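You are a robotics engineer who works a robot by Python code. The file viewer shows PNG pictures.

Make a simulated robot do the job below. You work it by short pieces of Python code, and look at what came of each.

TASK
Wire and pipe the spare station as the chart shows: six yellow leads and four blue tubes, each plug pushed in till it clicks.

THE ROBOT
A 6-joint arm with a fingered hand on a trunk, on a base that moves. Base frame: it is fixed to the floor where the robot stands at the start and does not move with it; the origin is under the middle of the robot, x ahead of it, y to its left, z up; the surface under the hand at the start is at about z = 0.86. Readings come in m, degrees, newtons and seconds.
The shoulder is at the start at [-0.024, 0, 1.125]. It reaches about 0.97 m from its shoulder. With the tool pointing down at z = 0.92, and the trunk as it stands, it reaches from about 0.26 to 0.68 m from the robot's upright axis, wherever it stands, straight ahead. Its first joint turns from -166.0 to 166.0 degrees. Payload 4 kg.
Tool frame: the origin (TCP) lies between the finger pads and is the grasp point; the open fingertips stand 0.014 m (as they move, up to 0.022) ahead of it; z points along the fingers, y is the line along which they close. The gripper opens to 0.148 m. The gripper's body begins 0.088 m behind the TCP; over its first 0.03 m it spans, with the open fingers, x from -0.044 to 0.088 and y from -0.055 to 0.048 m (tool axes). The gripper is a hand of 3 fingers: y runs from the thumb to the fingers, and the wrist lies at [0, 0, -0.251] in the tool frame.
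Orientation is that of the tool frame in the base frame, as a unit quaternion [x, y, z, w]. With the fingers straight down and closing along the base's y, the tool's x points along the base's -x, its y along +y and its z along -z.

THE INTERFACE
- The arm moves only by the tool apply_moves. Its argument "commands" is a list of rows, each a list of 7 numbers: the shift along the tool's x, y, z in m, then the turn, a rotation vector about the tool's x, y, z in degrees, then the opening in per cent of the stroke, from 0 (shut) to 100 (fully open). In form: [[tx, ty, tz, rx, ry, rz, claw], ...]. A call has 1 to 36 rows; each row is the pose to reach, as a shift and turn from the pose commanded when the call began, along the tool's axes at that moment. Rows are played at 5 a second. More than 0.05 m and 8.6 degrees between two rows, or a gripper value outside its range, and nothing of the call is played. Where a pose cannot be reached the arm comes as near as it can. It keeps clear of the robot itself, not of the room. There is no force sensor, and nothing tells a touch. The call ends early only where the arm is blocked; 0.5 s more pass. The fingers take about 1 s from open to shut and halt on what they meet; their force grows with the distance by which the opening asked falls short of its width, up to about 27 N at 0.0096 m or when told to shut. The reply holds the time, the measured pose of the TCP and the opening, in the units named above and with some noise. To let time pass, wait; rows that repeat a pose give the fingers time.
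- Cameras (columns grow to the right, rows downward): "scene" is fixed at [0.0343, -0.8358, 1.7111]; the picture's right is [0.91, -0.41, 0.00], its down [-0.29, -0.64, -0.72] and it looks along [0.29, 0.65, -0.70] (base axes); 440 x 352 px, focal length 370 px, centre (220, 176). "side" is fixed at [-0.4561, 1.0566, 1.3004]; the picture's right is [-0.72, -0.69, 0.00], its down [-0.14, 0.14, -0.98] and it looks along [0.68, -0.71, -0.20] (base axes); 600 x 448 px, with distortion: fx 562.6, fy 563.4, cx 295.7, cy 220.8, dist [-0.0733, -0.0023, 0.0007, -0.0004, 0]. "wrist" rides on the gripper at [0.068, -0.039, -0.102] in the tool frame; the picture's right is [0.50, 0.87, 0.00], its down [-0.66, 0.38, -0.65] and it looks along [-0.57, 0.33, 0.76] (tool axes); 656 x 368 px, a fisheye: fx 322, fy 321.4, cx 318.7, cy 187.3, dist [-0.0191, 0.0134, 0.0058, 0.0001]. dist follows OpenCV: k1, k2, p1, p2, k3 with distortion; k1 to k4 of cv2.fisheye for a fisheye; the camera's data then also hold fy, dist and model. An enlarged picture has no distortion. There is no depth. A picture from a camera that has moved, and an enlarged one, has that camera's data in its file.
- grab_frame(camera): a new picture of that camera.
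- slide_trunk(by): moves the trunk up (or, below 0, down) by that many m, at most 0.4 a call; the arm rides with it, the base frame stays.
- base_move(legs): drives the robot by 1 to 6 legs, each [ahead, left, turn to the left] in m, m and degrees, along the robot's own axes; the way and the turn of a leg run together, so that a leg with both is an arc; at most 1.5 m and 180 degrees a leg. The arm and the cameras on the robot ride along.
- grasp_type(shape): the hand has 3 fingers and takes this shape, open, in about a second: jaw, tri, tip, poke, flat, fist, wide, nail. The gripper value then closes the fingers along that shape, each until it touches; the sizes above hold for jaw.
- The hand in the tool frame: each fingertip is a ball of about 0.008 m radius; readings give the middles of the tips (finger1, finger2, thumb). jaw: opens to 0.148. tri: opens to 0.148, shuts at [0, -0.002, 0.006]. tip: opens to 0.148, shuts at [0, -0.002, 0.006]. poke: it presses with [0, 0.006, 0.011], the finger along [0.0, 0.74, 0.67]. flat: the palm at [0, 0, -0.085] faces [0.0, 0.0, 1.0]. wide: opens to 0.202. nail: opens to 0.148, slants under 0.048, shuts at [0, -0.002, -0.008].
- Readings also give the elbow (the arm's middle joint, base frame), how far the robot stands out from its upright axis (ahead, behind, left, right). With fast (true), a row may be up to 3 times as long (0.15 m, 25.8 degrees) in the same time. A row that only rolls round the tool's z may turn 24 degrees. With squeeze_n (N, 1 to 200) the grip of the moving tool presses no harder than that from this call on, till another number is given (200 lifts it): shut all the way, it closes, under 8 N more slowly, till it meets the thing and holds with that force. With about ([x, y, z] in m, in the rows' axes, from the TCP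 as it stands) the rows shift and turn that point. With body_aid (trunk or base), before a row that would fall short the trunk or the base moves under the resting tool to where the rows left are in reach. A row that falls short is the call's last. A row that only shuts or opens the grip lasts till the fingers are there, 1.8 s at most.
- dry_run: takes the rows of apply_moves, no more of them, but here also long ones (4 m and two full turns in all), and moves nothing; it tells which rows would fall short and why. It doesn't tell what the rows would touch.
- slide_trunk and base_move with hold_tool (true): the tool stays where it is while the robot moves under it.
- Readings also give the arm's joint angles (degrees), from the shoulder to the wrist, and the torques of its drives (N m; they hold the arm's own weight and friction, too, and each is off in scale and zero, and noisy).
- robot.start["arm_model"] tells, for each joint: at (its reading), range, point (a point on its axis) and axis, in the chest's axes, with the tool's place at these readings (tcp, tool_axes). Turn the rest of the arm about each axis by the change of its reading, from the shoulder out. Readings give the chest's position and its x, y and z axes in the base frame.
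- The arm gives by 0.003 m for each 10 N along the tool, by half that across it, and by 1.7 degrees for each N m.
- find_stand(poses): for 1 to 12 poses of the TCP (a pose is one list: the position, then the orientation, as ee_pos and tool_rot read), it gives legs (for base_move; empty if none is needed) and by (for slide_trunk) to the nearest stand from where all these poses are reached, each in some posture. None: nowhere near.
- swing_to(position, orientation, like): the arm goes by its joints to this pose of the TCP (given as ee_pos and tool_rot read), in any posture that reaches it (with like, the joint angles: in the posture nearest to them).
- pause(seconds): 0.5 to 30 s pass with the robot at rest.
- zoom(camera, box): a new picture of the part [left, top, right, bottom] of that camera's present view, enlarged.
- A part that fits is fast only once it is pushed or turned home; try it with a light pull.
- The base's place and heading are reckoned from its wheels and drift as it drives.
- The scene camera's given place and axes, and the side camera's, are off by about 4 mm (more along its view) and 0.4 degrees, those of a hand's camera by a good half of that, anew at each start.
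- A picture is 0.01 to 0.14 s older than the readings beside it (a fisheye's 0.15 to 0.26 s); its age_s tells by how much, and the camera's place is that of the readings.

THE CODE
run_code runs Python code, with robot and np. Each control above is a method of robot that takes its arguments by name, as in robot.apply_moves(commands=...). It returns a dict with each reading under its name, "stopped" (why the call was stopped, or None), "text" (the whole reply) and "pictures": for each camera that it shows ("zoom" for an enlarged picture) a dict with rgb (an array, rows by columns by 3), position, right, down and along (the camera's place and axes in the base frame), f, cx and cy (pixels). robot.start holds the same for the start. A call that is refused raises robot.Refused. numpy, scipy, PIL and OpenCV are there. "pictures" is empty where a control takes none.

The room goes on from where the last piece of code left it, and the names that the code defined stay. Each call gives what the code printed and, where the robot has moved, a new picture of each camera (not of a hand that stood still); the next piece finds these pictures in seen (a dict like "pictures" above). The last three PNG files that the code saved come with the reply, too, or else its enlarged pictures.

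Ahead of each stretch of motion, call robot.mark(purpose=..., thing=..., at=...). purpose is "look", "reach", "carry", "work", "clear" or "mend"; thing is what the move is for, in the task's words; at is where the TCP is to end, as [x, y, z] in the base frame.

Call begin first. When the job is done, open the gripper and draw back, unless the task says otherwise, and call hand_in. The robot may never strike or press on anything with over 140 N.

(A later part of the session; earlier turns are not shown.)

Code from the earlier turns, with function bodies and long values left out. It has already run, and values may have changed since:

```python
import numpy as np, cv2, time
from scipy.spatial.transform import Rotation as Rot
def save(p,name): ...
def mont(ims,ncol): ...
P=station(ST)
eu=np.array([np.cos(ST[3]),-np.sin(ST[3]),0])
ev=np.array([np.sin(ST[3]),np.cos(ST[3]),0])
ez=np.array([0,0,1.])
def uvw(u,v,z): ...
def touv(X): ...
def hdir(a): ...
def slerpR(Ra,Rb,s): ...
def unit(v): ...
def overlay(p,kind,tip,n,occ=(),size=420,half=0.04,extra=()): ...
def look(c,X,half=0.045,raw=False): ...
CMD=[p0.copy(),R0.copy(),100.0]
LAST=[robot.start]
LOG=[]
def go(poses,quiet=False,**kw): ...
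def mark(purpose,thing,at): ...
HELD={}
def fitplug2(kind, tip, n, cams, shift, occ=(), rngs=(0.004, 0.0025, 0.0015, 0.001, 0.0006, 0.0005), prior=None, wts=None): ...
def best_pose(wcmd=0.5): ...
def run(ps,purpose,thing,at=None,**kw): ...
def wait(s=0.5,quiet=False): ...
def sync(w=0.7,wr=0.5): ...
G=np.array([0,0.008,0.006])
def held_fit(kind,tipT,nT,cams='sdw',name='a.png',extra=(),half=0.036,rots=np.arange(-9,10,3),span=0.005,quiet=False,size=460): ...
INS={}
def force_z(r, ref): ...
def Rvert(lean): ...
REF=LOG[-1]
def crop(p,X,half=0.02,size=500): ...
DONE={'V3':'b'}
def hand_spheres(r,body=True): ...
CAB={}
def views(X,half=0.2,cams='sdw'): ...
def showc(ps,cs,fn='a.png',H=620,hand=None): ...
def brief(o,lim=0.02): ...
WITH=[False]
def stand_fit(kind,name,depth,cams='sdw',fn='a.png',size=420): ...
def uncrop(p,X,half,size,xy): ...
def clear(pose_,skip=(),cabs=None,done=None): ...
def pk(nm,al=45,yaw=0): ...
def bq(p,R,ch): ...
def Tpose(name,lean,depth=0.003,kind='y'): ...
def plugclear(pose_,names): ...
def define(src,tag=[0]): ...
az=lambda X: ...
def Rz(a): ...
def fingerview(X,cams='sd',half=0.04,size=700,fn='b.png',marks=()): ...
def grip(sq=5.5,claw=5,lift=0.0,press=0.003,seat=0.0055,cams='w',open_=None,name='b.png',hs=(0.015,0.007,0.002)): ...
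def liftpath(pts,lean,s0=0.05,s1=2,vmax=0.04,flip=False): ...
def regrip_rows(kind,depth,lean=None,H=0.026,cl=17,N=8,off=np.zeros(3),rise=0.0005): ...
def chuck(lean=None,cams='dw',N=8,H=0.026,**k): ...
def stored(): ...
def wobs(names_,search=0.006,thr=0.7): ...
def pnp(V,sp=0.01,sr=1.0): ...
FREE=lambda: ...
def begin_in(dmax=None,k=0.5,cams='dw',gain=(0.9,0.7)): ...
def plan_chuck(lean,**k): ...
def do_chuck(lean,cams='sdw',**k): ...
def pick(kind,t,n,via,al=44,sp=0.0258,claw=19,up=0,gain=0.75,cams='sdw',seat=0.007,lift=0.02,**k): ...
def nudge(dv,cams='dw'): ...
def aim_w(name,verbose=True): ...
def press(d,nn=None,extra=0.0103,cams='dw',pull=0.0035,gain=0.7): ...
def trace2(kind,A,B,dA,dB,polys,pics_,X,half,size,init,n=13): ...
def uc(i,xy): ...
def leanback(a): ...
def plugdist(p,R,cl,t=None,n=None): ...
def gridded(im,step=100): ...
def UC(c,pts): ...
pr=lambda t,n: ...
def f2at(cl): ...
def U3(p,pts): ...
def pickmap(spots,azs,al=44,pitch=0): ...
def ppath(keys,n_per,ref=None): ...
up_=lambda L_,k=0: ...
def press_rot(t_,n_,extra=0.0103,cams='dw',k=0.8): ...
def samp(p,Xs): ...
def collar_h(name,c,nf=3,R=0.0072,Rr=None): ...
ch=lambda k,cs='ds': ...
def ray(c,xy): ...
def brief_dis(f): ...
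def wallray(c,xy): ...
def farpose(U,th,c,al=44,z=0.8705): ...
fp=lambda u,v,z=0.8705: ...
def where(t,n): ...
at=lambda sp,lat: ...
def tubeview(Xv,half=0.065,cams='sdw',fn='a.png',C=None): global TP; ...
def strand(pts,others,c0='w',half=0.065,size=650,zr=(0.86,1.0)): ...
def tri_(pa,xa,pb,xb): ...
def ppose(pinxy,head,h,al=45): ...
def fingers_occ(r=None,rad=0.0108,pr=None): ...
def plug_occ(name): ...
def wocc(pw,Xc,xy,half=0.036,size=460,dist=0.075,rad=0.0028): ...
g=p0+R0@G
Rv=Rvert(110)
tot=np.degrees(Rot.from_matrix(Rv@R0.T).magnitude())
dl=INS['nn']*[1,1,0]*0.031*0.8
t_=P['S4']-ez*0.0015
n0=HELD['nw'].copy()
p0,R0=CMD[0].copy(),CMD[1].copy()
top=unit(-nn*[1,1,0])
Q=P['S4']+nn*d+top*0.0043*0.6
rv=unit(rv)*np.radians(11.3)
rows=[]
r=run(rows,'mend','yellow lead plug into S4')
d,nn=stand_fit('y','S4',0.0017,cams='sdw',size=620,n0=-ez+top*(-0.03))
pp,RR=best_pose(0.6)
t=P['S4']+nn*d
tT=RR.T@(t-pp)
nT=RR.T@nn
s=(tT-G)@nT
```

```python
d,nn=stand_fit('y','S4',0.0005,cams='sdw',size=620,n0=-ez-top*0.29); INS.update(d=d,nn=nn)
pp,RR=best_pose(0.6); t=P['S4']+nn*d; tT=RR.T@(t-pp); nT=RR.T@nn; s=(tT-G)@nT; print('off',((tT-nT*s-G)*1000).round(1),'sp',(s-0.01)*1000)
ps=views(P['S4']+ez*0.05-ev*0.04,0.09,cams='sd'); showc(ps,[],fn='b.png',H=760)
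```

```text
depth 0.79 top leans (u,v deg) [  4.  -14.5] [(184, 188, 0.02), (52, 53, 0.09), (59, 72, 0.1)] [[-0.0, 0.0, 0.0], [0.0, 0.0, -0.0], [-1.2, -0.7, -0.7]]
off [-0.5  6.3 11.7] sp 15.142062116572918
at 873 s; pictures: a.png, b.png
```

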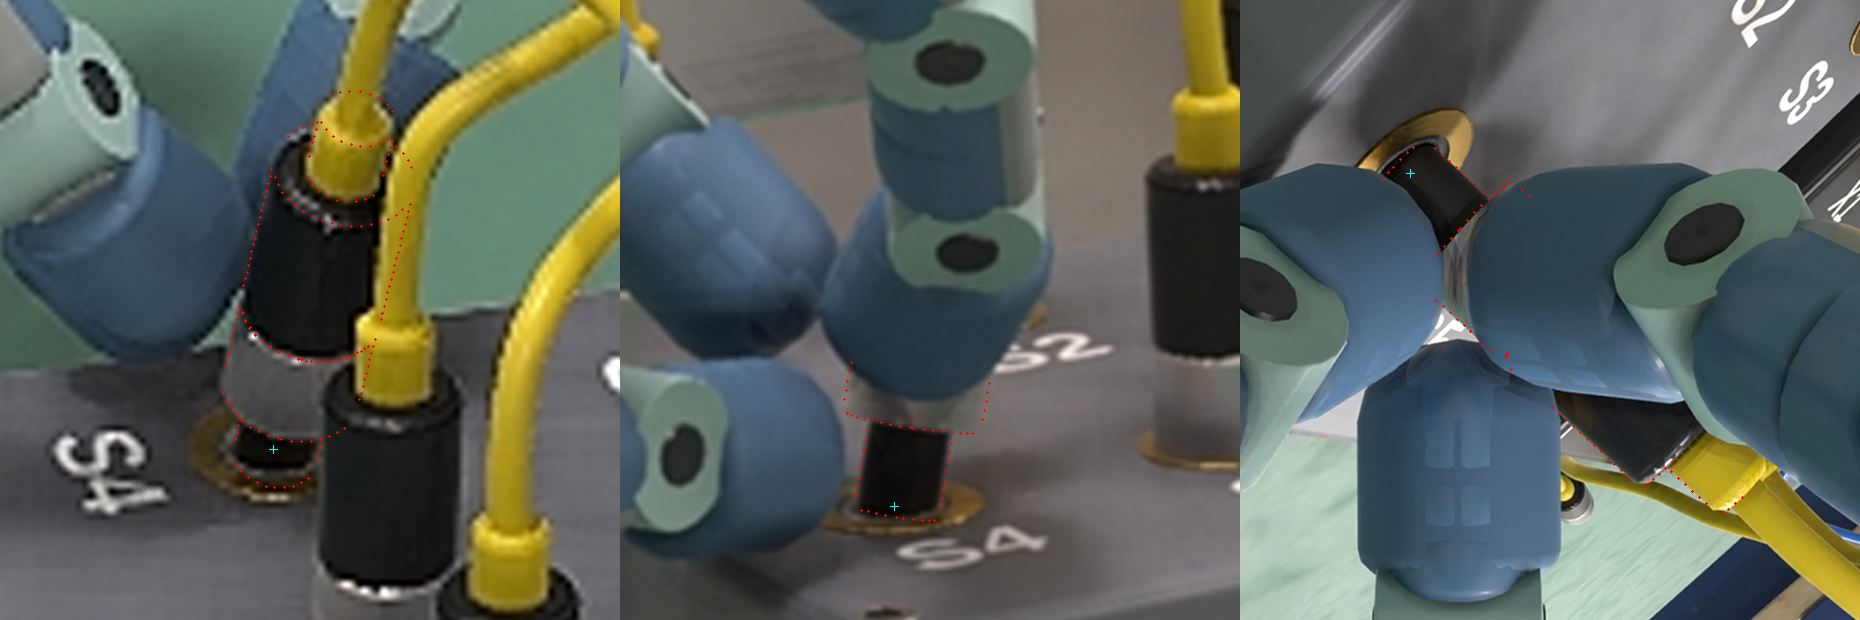

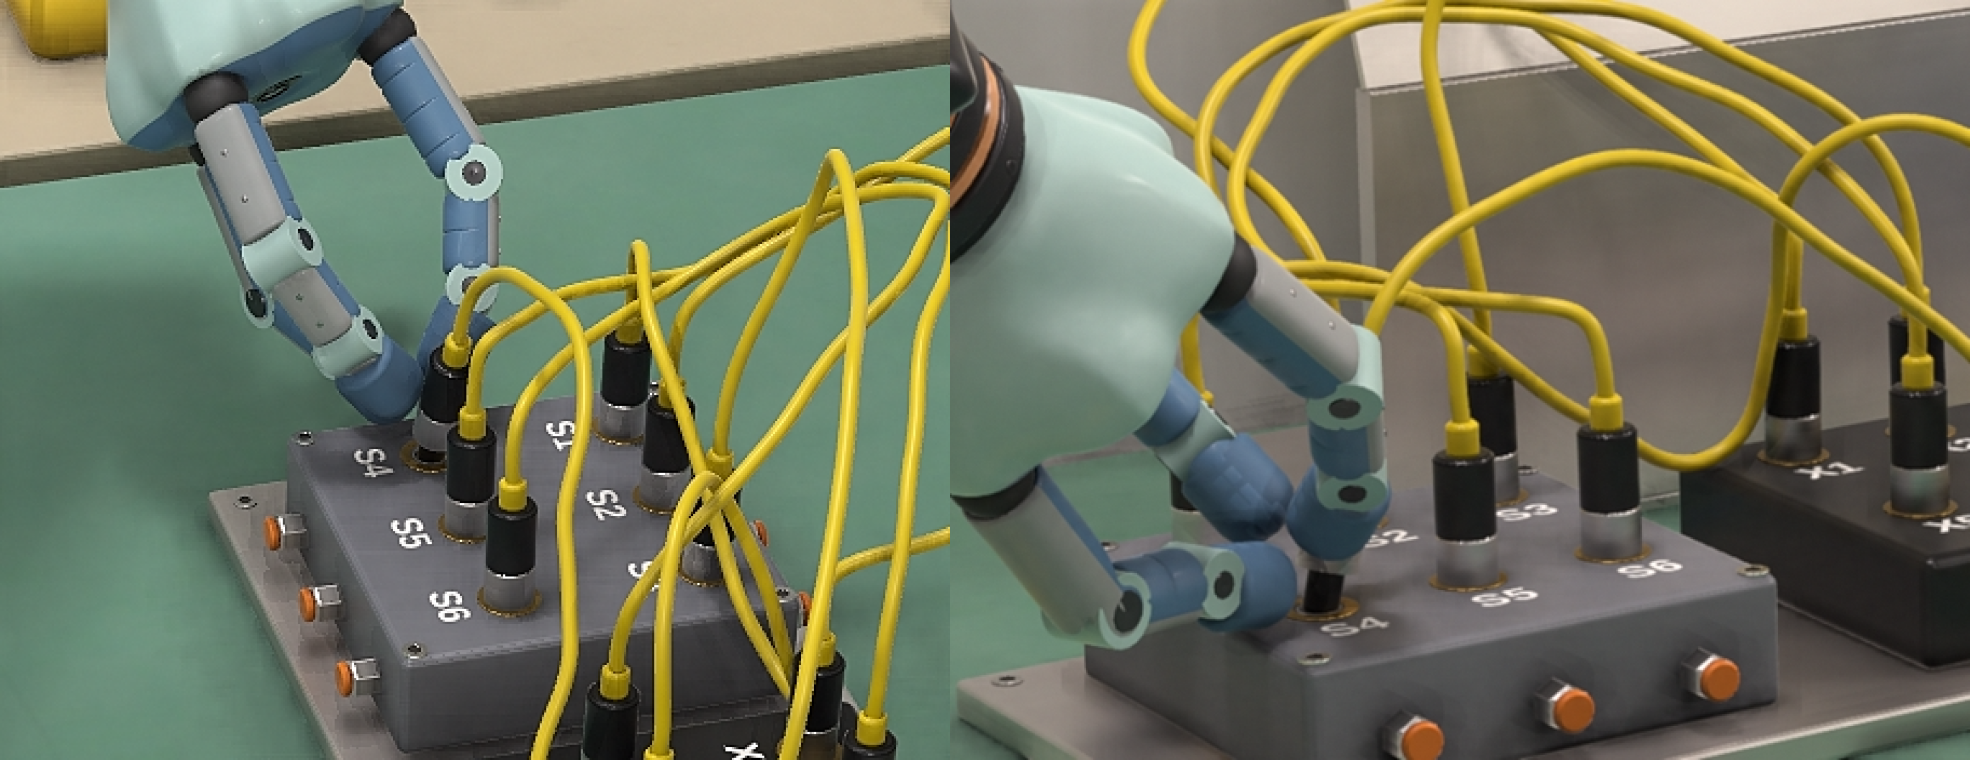

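```python
tS=P['S4']+nn*d; nS=nn.copy()
PS=[np.r_[tS-nS*s,r_] for s,r_ in [(0.003,0.0045),(0.007,0.0045)]+[(s,0.0076) for s in np.arange(0.014,0.0221,0.002)]+[(s,0.0072) for s in np.arange(0.024,0.0401,0.002)]+[(0.044,0.0045),(0.048,0.0045)]]
# first part of the lead, traced from two views
Xv=P['S4']+ez*0.05-ev*0.04
pt=tS-nS*0.05; dr=-nS
for k in range(12):
    dr=unit(dr+hdir(268)*0.13-ez*0.03); pt=pt+dr*0.007; PS.append(np.r_[pt,0.0025])
PS=np.array(PS)
def plugclear(pose_):
    p,R,c=pose_; Sx=hand_spheres(0.008+0.074*c/100); X=p+Sx[:,:3]@R.T; D=np.linalg.norm(X[:,None]-PS[None,:,:3],axis=2)-Sx[:,3][:,None]-PS[None,:,3]; i,j=np.unravel_index(D.argmin(),D.shape); return D.min(),Sx[i,:3],j
p0,R0=CMD[0].copy(),CMD[1].copy(); Rv=Rvert(108); Xg=tS-nS*0.0315; g0=R0.T@(Xg-p0); print((g0*1000).round(1))
def rows_(cl=22,N=9):
    out=[(p0+ez*0.001+hdir(110)*0.001,R0,cl)]
    for k in range(1,N+1):
        s=k/N; Rk=slerpR(R0,Rv,0.6*s+0.4*s*s*(3-2*s)); e=0.35*s+0.65*s*s*(3-2*s); g=g0*(1-e)+np.array([0,0.0015,0.005])*e; out.append((Xg-Rk@g,Rk,cl))
    return out
for cl in (20,23):
  for x in rows_(cl):
    v,hp,j=plugclear(x); print(cl,'plug %.1f'%(v*1000),(hp*1000).round(0),j,'|',brief(clear(x),0.012))
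print(plugclear((p0,R0,5)))
showc(ps,[PS[:,:3]],fn='b.png',H=600)
```

```text
[-1.3 20.  15. ]
20 plug 7.7 [-22.  13.   6.] 11 | S -0
20 plug 6.6 [-22.  13.   6.] 11 | S 0
20 plug 5.9 [-22.  13.   6.] 12 | S 3
20 plug 5.1 [-22.  13.   6.] 13 | S 6
20 plug 4.6 [-22.  13.   6.] 13 | S 9
20 plug 4.6 [-22.  13.   6.] 13 | pS5 12
20 plug 5.1 [-22.  13.   6.] 13 | cS1 5 pS5 9
20 plug 6.1 [-22.  13.   6.] 13 | cS1 -1 pS5 7 cS5 9
20 plug 7.1 [-22.  13.   6.] 13 | cS1 -7 cS5 3 pS5 5 pS1 12
20 plug 7.7 [-22.  13.   6.] 12 | cS1 -9 cS5 -2 pS5 4 cX5 8 pS1 12
23 plug 9.0 [-24.  14.   6.] 11 | S 1
23 plug 8.1 [-24.  14.   6.] 11 | S 1
23 plug 7.4 [-24.  14.   6.] 12 | S 3
23 plug 6.7 [-24.  14.   6.] 13 | S 6
23 plug 6.4 [-24.  14.   6.] 14 | S 9
23 plug 6.5 [-24.  14.   6.] 14 | cS1 11 pS5 12 S 12
23 plug 7.2 [-24.  14.   6.] 14 | cS1 5 pS5 9 pS1 12
23 plug 8.2 [-24.  14.   6.] 13 | cS1 -2 pS5 7 cS5 9 pS1 11
23 plug 9.2 [-24.  14.   6.] 13 | cS1 -7 cS5 3 pS5 5 pS1 11 cX5 12
23 plug 9.9 [-24.  14.   6.] 12 | cS1 -9 cS5 -2 pS5 4 cX5 7 pS1 11
(np.float64(0.0015494842219770663), array([-0.01229756,  0.0071    ,  0.0055    ]), np.int64(6))
at 873 s; pictures: b.png
```

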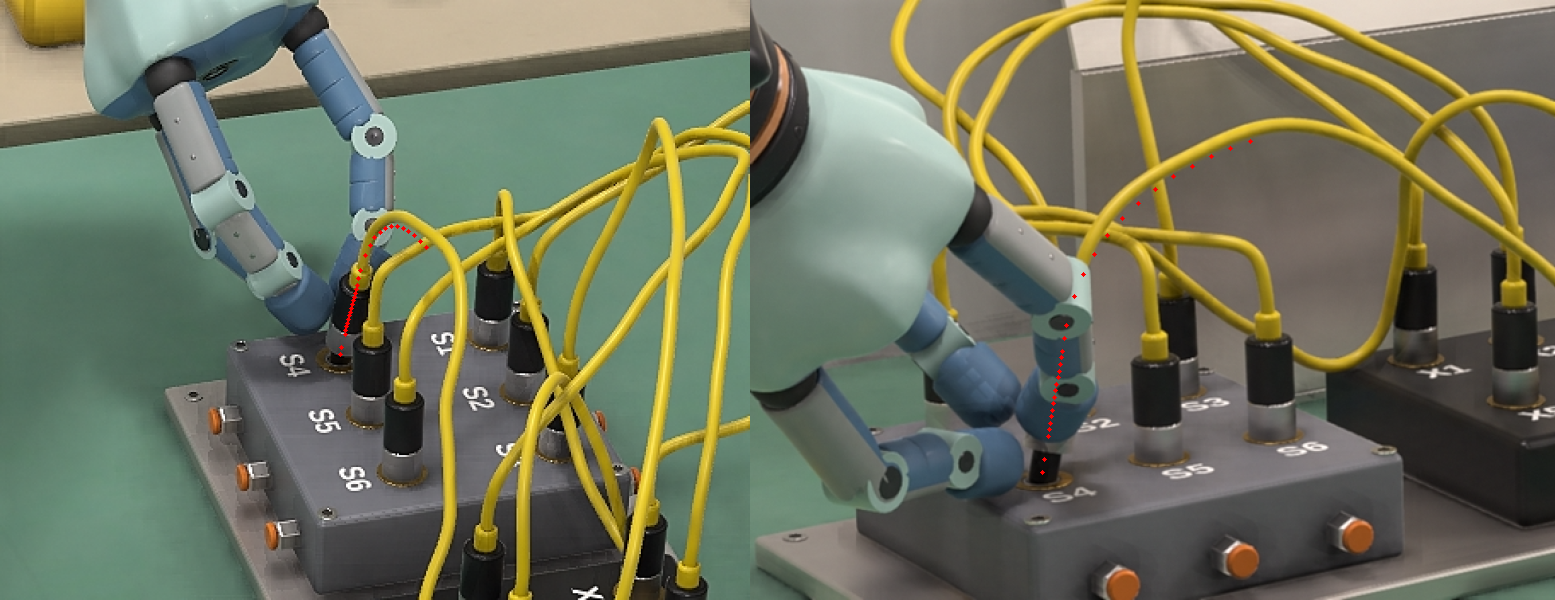

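```python
rows=rows_(20.5); rows[0]=(rows[0][0]+ez*0.002,rows[0][1],rows[0][2]); rows[1]=(rows[1][0]+ez*0.002,rows[1][1],rows[1][2]); rows[2]=(rows[2][0]+ez*0.001,rows[2][1],rows[2][2])
r=run(rows,'mend','yellow lead plug in S4'); wait(0.5,True); sync(0.25,0.25); INS['ref']=LOG[-1]
d,nn=stand_fit('y','S4',0.0008,cams='sdw',size=620,n0=nS); INS.update(d=d,nn=nn)
pp,RR=best_pose(0.6); t=P['S4']+nn*d; tT=RR.T@(t-pp); nT=RR.T@nn; print('axis in hand',((tT-nT*(tT[2]-0.006)/nT[2])[:2]*1000).round(1),'grip above tip %.1f'%((tT[2]-0.0055)/nT[2]*1000))
```

```text
rows 10 margin 33 maxstep 6 err 0.0000 q end [-21.  36.  85.  -3.  52. 104.] min|q6| 52
t 875.8 stop None uvz [0.0015 0.1642 0.9405] err(world mm) [-0.1  0.6  1.3] rot [ 0.01 -0.11  0.14] gap 0.0303
  tips [[19.5, 12.2, 6.6], [-19.7, 10.7, 6.3], [0.0, -22.8, 6.0]] q [-20.5, 36.0, 0.0, 84.7, -3.5, 52.1, 103.6] tq [-0.65, -20.83, 0.11, -6.73, -0.02, 0.13, 0.13]
depth 0.67 top leans (u,v deg) [  3.4 -14.3] [(125, 129, 0.14), (196, 196, 0.1), (177, 186, 0.11)] [[-0.1, 0.0, -0.0], [0.0, 0.0, 0.0], [-1.3, -0.1, 0.0]]
axis in hand [-0.2  1.4] grip above tip 31.6
at 876 s; pictures: scene, wrist, side, a.png
```

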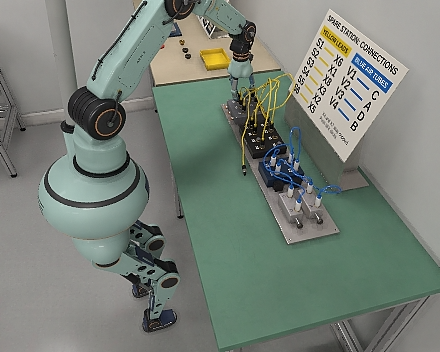

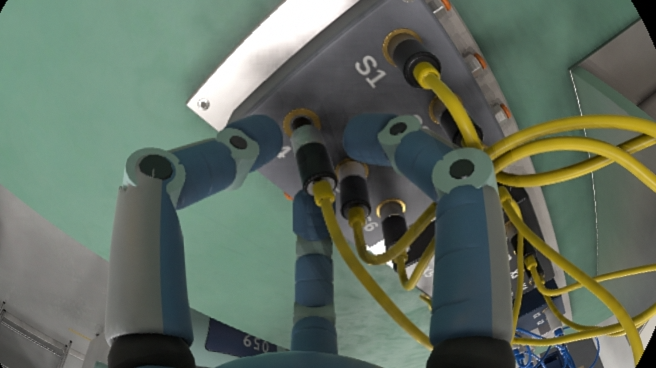

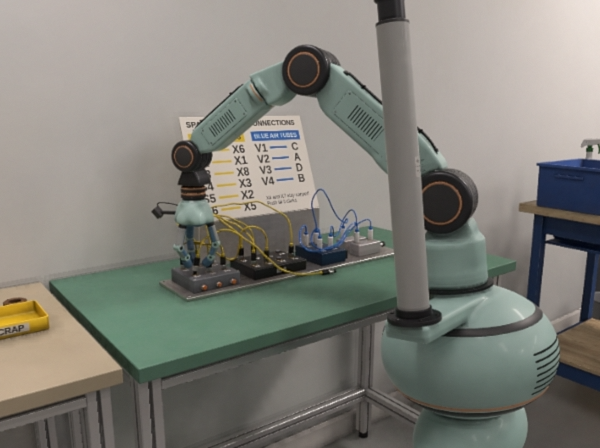

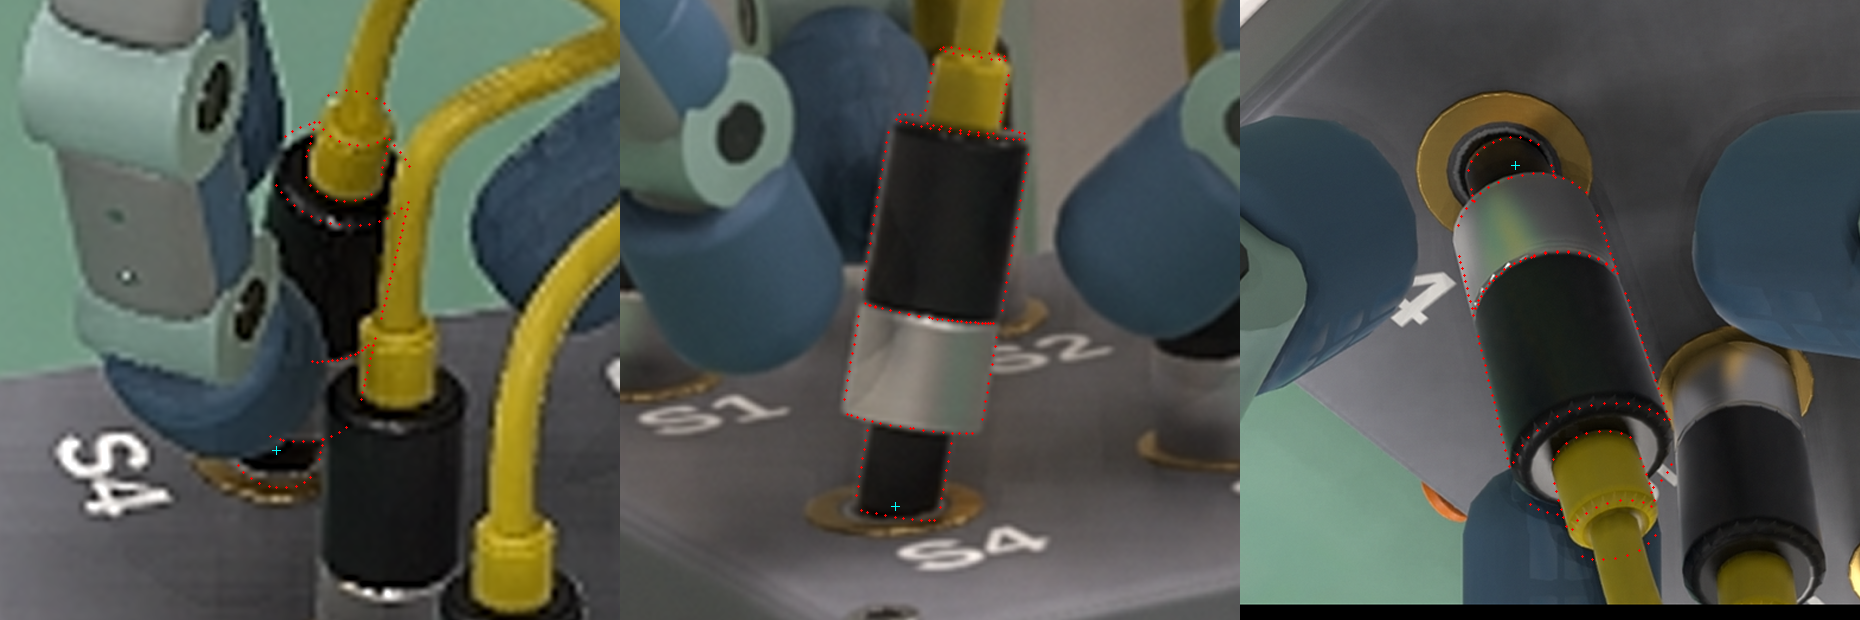

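```python
p0,R0=CMD[0].copy(),CMD[1].copy()
Xg=P['S4']+nn*d-nn*0.0316; dv=(P['S4']-Xg)*[1,1,0]; dv=dv+R0@np.array([-0.0002,0.0,0]); print((np.array([dv@eu,dv@ev])*1000).round(1))
rows=[(p0,R0,11),(p0+dv*0.15,R0,11),(p0+dv*0.5-ez*0.0003,R0,11),(p0+dv*0.85-ez*0.0006,R0,11),(p0+dv*1.03-ez*0.0008,R0,11)]
r=run(rows,'mend','yellow lead plug in S4'); wait(0.5,True); sync(0.25,0.25); INS['ref']=LOG[-1]
d,nn=stand_fit('y','S4',0.0012,cams='sdw',size=620); INS.update(d=d,nn=nn)
pp,RR=best_pose(0.6); t=P['S4']+nn*d; tT=RR.T@(t-pp); nT=RR.T@nn; INS['xy']=(tT-nT*(tT[2]-0.006)/nT[2])[:2]; print('axis in hand',(INS['xy']*1000).round(1),'grip above tip %.1f'%((tT[2]-0.0055)/nT[2]*1000))
```

```text
[-2.   7.6]
rows 5 margin 62 maxstep 0 err 0.0000 q end [-21.  36.  84.  -3.  52. 104.] min|q6| 52
t 878.3 stop None uvz [-1.000e-04  1.717e-01  9.384e-01] err(world mm) [ 0.3  0.1 -0.3] rot [-0.    0.03 -0.01] gap 0.0177
  tips [[13.2, 6.5, 5.7], [-11.6, 5.4, 3.9], [-0.3, -14.7, 4.8]] q [-21.3, 36.4, 0.0, 84.3, -3.6, 52.3, 104.5] tq [-2.05, -20.46, 0.2, -6.82, 0.21, -0.08, -0.03]
depth 0.85 top leans (u,v deg) [1.8 2.9] [(122, 128, 0.02), (139, 157, 0.1), (131, 147, 0.09)] [[0.0, 0.0, 0.0], [0.0, 0.0, -0.0], [-0.7, 1.1, -1.0]]
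axis in hand [1.  0.6] grip above tip 29.5
at 879 s; pictures: scene, wrist, side, a.png
```

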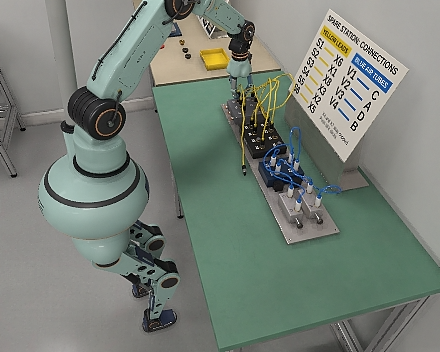

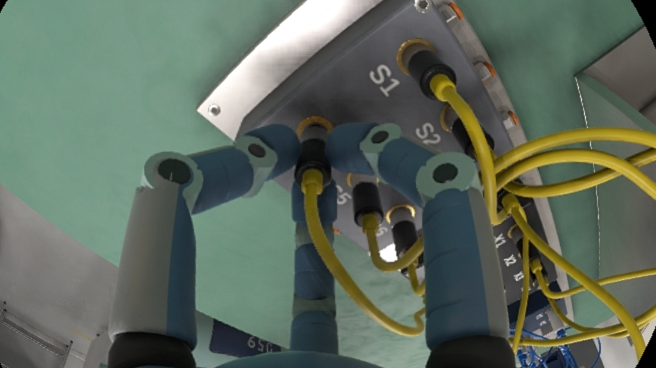

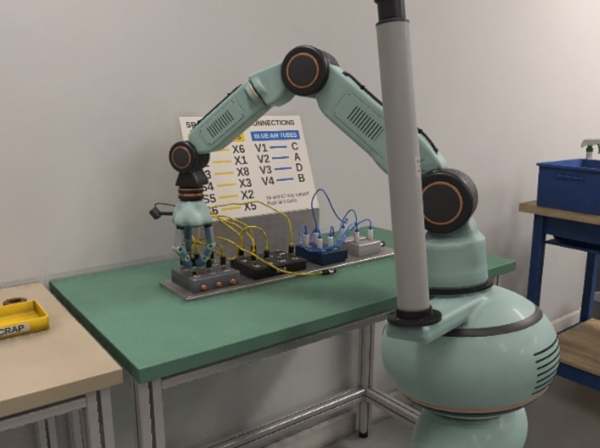

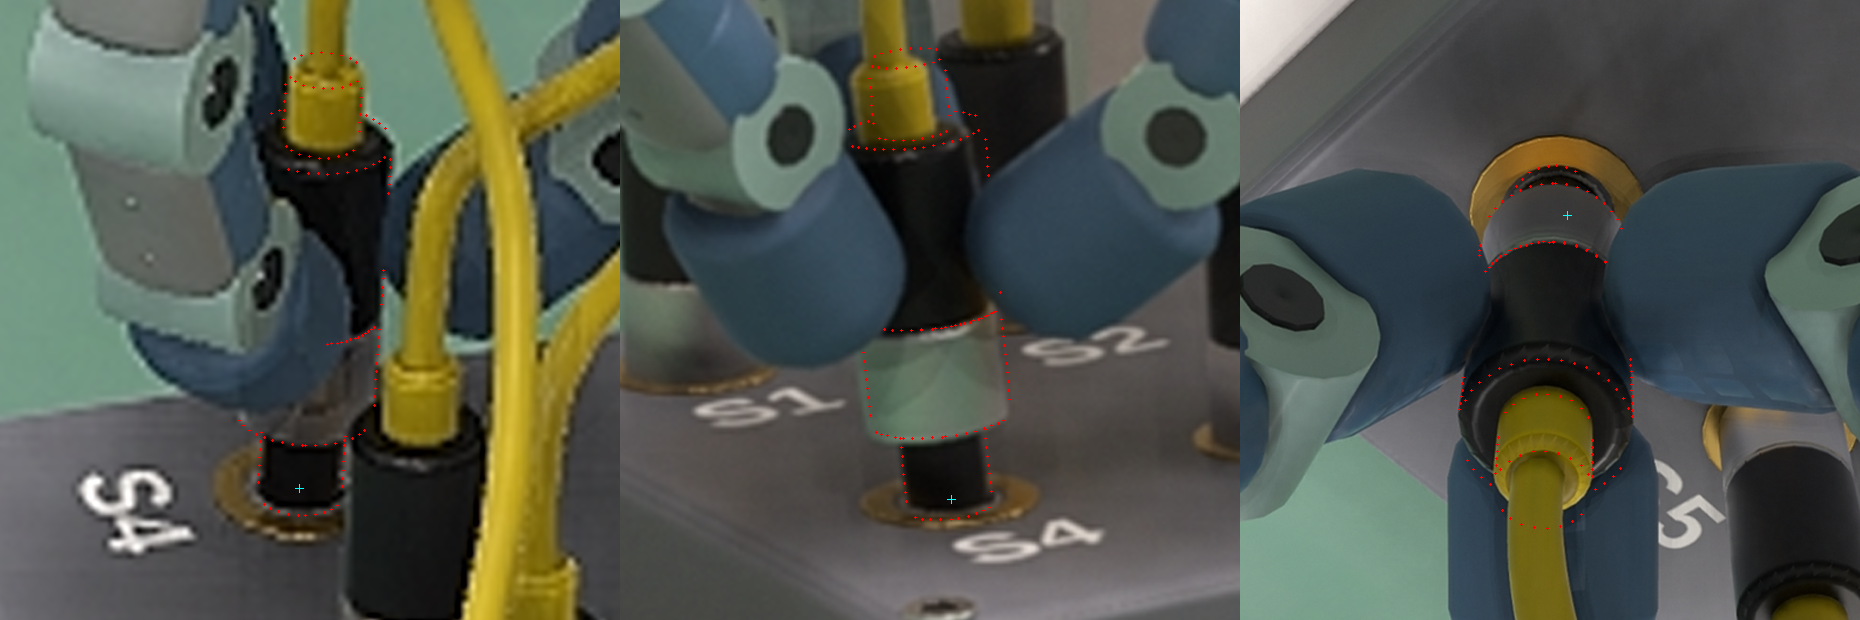

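```python
d,nn=stand_fit('y','S4',0.0013,cams='sdw',size=620,n0=-ez-eu*0.055-ev*0.065); INS.update(d=d,nn=nn)
pp,RR=best_pose(0.6); t=P['S4']+nn*d; tT=RR.T@(t-pp); nT=RR.T@nn; INS['xy']=(tT-nT*(tT[2]-0.006)/nT[2])[:2]; print('axis in hand',(INS['xy']*1000).round(1),'grip above tip %.1f'%((tT[2]-0.0055)/nT[2]*1000))
```

```text
depth 1.10 top leans (u,v deg) [2.9 5. ] [(127, 131, 0.02), (156, 159, 0.1), (125, 136, 0.1)] [[-0.0, 0.0, 0.0], [-0.0, 0.0, -0.0], [-1.2, 0.1, -1.0]]
axis in hand [ 1.8 -0.2] grip above tip 29.8
at 879 s; pictures: a.png
```

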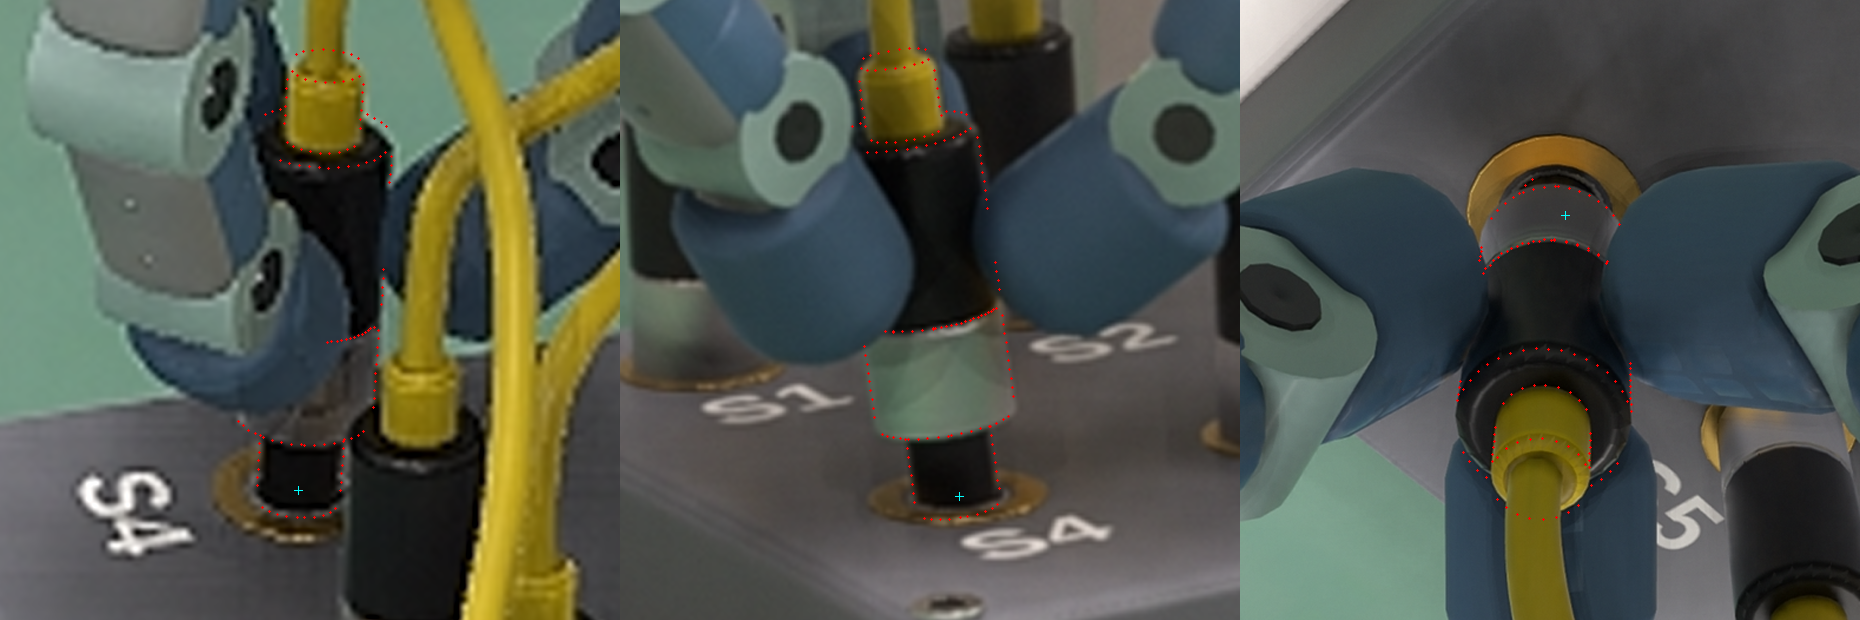

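```python
p0,R0=CMD[0].copy(),CMD[1].copy(); dv=-eu*0.0006-ev*0.0017-ez*0.0003
mark('mend','yellow lead plug in S4',p0+dv)
go([(p0+dv,R0,CMD[2]),(p0+dv,R0,2),(p0+dv,R0,2)],squeeze_n=20); wait(0.5,True); sync(0.25,0.25)
d,nn=stand_fit('y','S4',0.0012,cams='sdw',size=620,n0=-ez-eu*0.02-ev*0.025); INS.update(d=d,nn=nn)
pp,RR=best_pose(0.6); t=P['S4']+nn*d; tT=RR.T@(t-pp); nT=RR.T@nn; INS['xy']=(tT-nT*(tT[2]-0.006)/nT[2])[:2]; print('axis in hand',(INS['xy']*1000).round(1),'grip above tip %.1f'%((tT[2]-0.0055)/nT[2]*1000))
```

```text
t 879.9 stop None uvz [5.000e-04 1.705e-01 9.379e-01] err(world mm) [ 1.5  0.3 -0.4] rot [-0.    0.02 -0.  ] gap 0.017
  tips [[11.1, 6.7, 4.1], [-8.7, 5.0, 4.1], [0.2, -13.7, 3.7]] q [-21.2, 36.3, 0.0, 84.5, -3.6, 52.2, 104.3] tq [-1.48, -21.61, 0.42, -6.24, 0.12, -0.07, 0.07]
depth 0.68 top leans (u,v deg) [2.5 3.5] [(116, 118, 0.01), (145, 147, 0.09), (110, 118, 0.11)] [[-0.0, 0.0, 0.0], [-0.0, 0.0, -0.0], [-0.7, 0.1, -1.2]]
axis in hand [ 1.8 -1. ] grip above tip 28.9
at 881 s; pictures: scene, wrist, side, a.png
```

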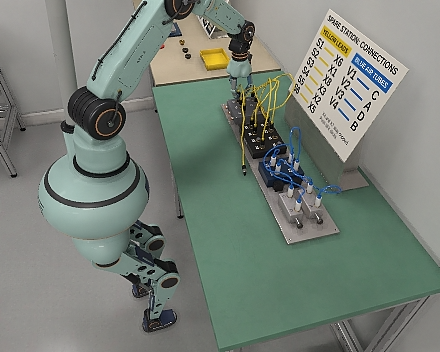

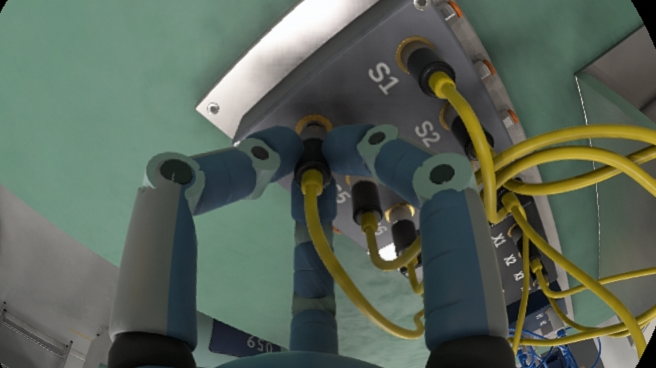

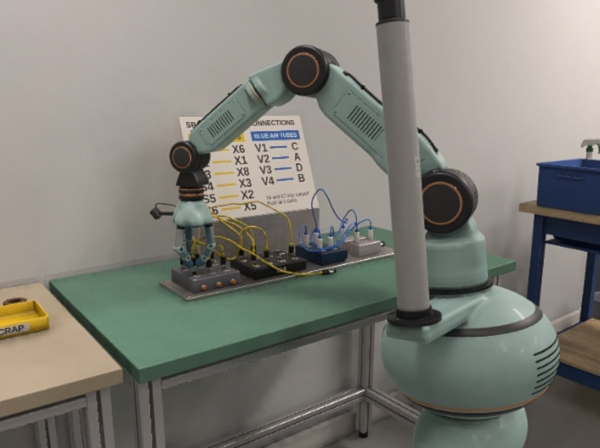

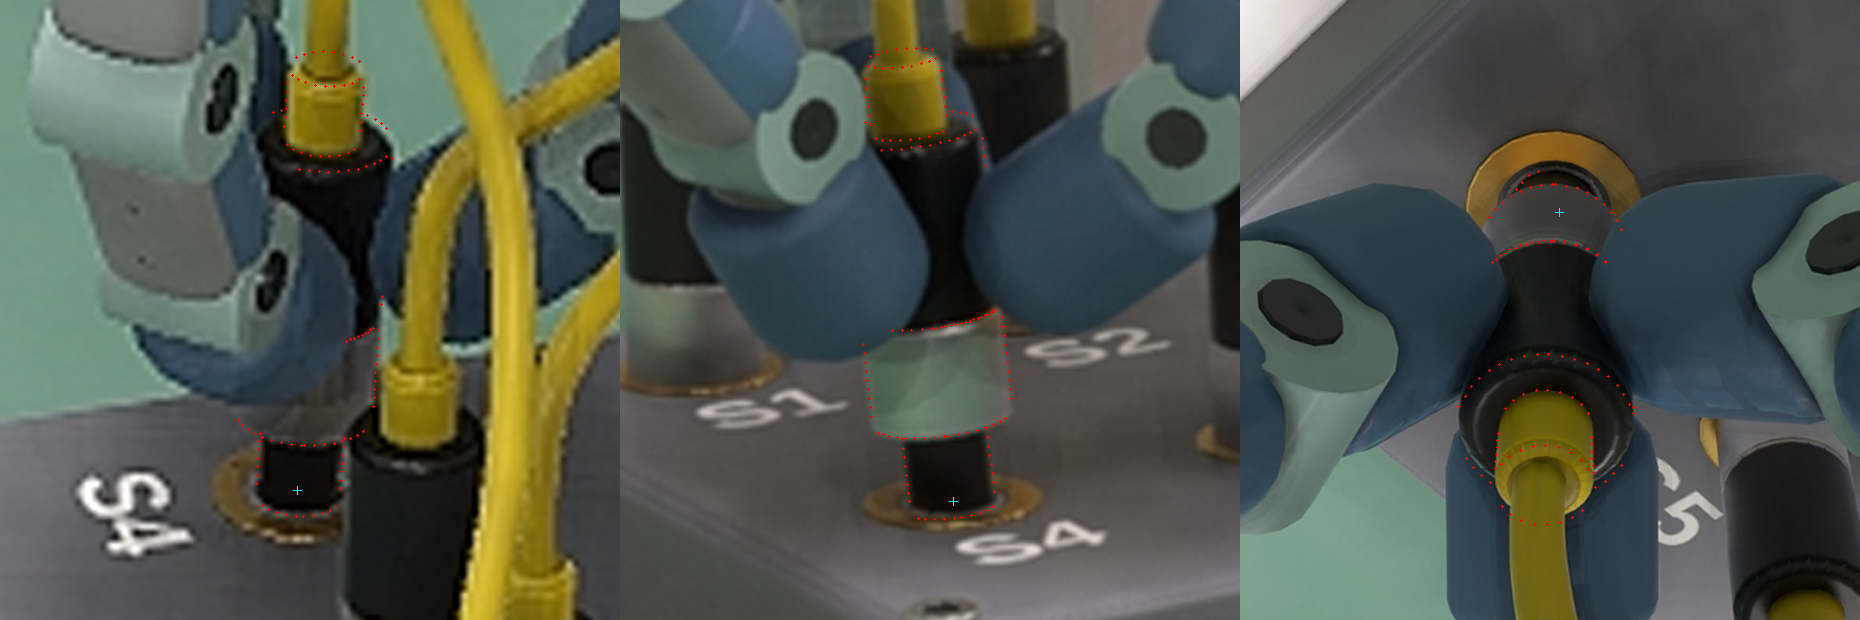

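```python
pp,RR=best_pose(0.6); t=P['S4']+nn*d
tip=P['S4']-ez*d; occ=fingers_occ(pr=(pp,RR))+[(P['S4']-ez*0.0052,P['S4']-ez*0.03,0.0052)]
pics_=[look(c,P['S4']+ez*0.015,0.036) for c in 'sd']
t2,n2,sh,q=fitplug2('y',t,nn,pics_,[0.0001,0.0001],occ=occ,rngs=(0.0015,0.001,0.0006,0.0004),prior=lambda a,b: np.array([(a[2]-t[2])/0.01]))
print('tip-socket',((touv(t2)-touv(P['S4']))*1000).round(2),'lean',np.degrees([-n2@eu,-n2@ev]).round(1),q)
save(mont([overlay(p,'y',t2,n2,occ,size=600,half=0.034,extra=[P['S4']]) for p in pics_],2),'a.png')
```

```text
tip-socket [ 0.08  0.14 -0.68] lean [2.5 3.7] [(116, 118, 0.01), (145, 147, 0.09)]
at 881 s; pictures: a.png
```

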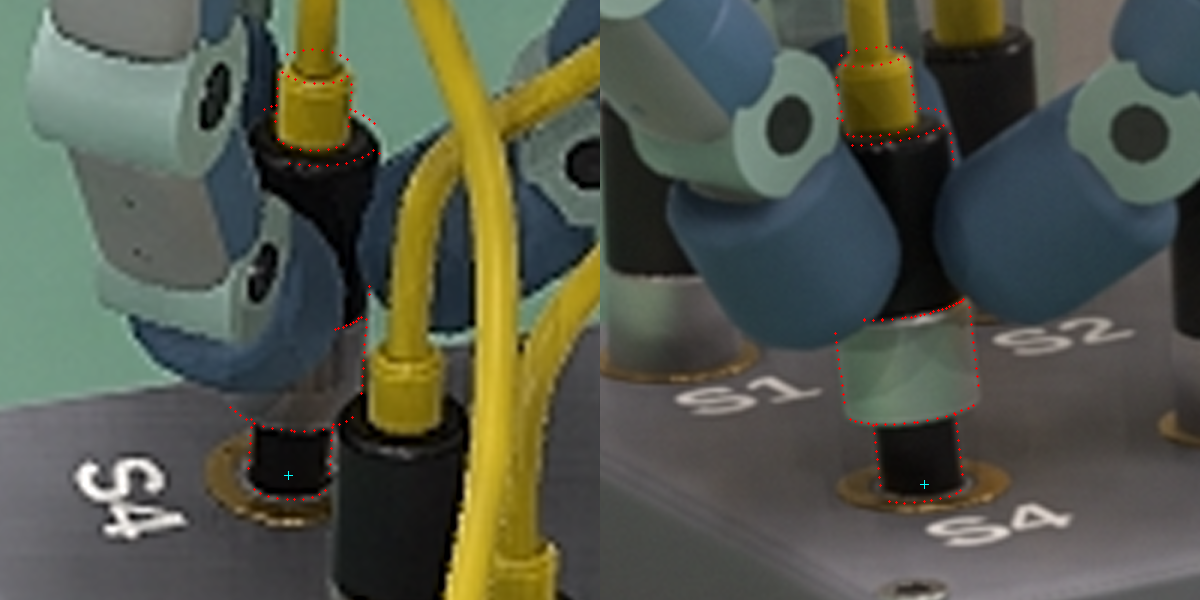

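```python
HELD['kind']='y'; HELD['name']='S4'; INS['ref']=LOG[-1]
out=press_rot(t2-P['S4'],n2,k=0.8); print(out,LAST[0]['fingertips'])
```

```text
t 882.6 stop None uvz [-0.0028  0.1684  0.9272] err(world mm) [-0.9  0.4  8.7] rot [ 0.02 -0.42 -0.  ] gap 0.0171
  tips [[11.1, 6.7, 4.1], [-9.2, 4.9, 3.7], [-0.1, -13.4, 4.4]] q [-20.3, 35.1, 0.0, 89.2, -1.5, 44.9, 102.1] tq [-0.51, -9.59, -0.12, -0.64, 0.05, -0.15, 0.09]
push force [-1.9 -0.3 20.5] hand moved 10.8
depth 10.42 top leans (u,v deg) [0.1 0.1] [(94, 99, 0.02), (100, 111, 0.1), (108, 113, 0.21)] [[-0.0, -0.0, -0.0], [0.0, 0.0, 0.0], [0.5, 1.6, -2.9]]
t 884.1 stop None uvz [-0.0017  0.1677  0.9283] err(world mm) [ 0.1 -0.4 -2.4] rot [-0.14  0.03 -0.01] gap 0.0168
  tips [[11.1, 6.7, 4.1], [-9.7, 4.9, 3.6], [0.1, -13.7, 3.2]] q [-20.3, 34.9, 0.0, 89.0, -1.5, 45.8, 102.2] tq [-1.72, -24.67, 0.0, -8.43, 0.04, -0.23, 0.07]
pull force [-0.7  0.1 -6.5]
depth 10.35 top leans (u,v deg) [0.8 0.1] [(97, 101, 0.02), (113, 126, 0.09), (98, 111, 0.09)] [[-0.0, -0.0, -0.0], [0.0, 0.0, 0.0], [-1.4, 0.0, -0.5]]
(np.float64(0.010416003215369618), np.float64(0.01035460425297341)) [[0.0111, 0.0067, 0.0041], [-0.0097, 0.0049, 0.0036], [0.0001, -0.0137, 0.0032]]
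at 884 s; pictures: scene, wrist, side, a.png
```

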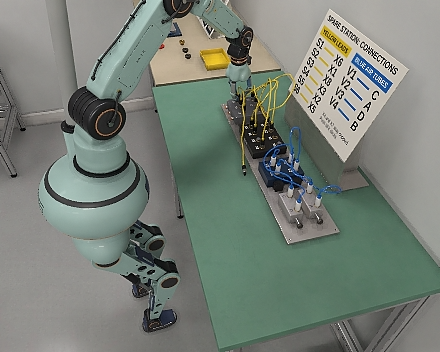

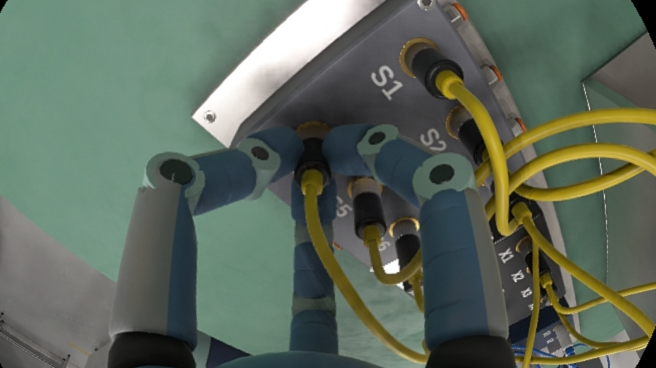

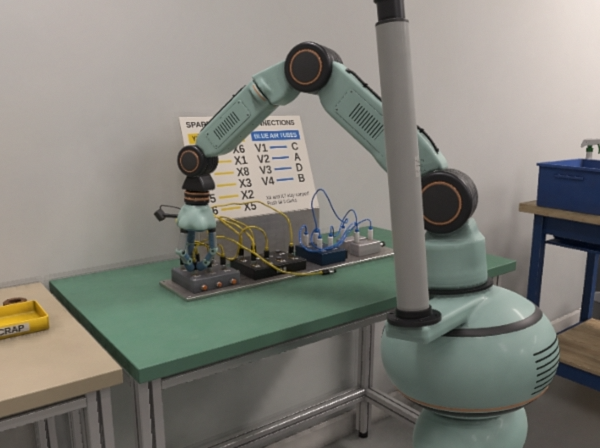

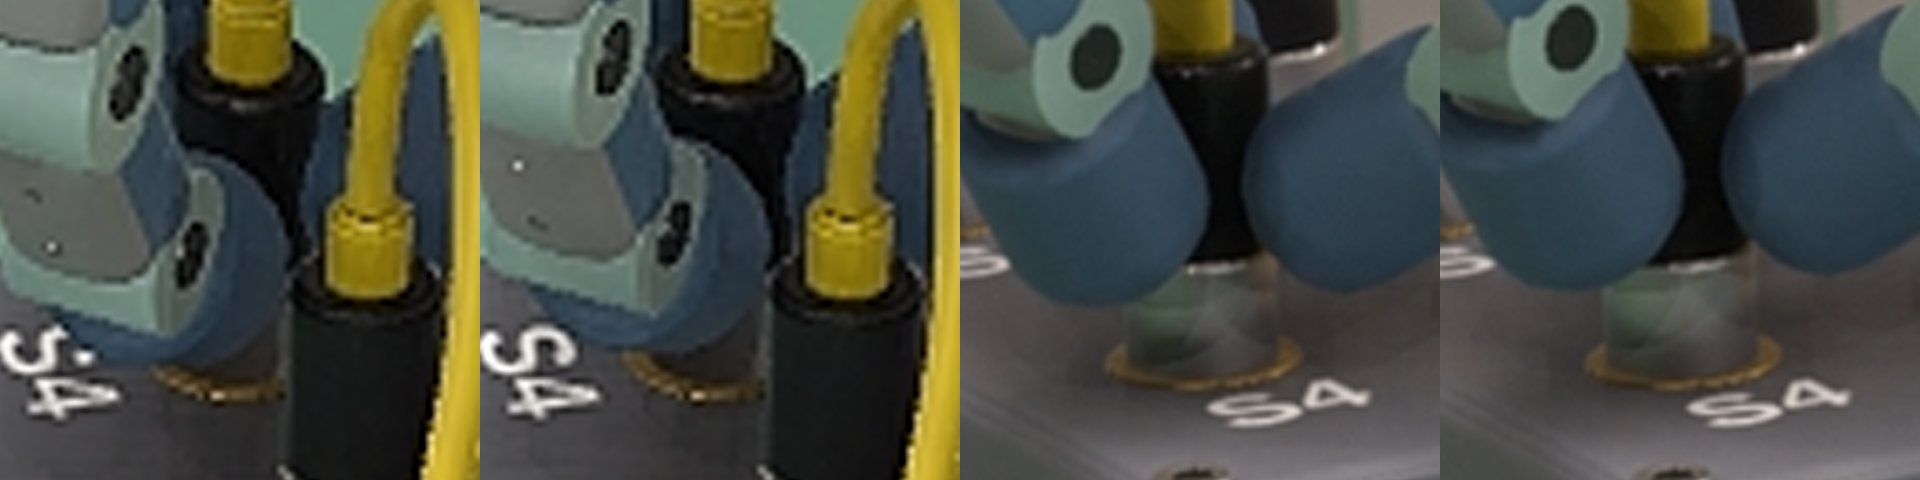

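```python
DONE['S4']='y'; WITH[0]=False
Xv=uvw(-0.04,0.0,0.93)
ps=views(Xv,0.21,cams='sd'); showc(ps,[CAB[k] for k in ('X1','X5','S3','S5','S1')],fn='a.png',H=760)
ps0=ps
# tail tip from the two views
pS=look('s',uvw(-0.09,-0.16,0.867),0.07); pD=look('d',uvw(-0.09,-0.16,0.867),0.07)
save(mont([gridded(crop(p,uvw(-0.09,-0.16,0.867),0.06,700)) for p in (pS,pD)],2),'b.png')
```

```text
at 884 s; pictures: a.png, b.png
```

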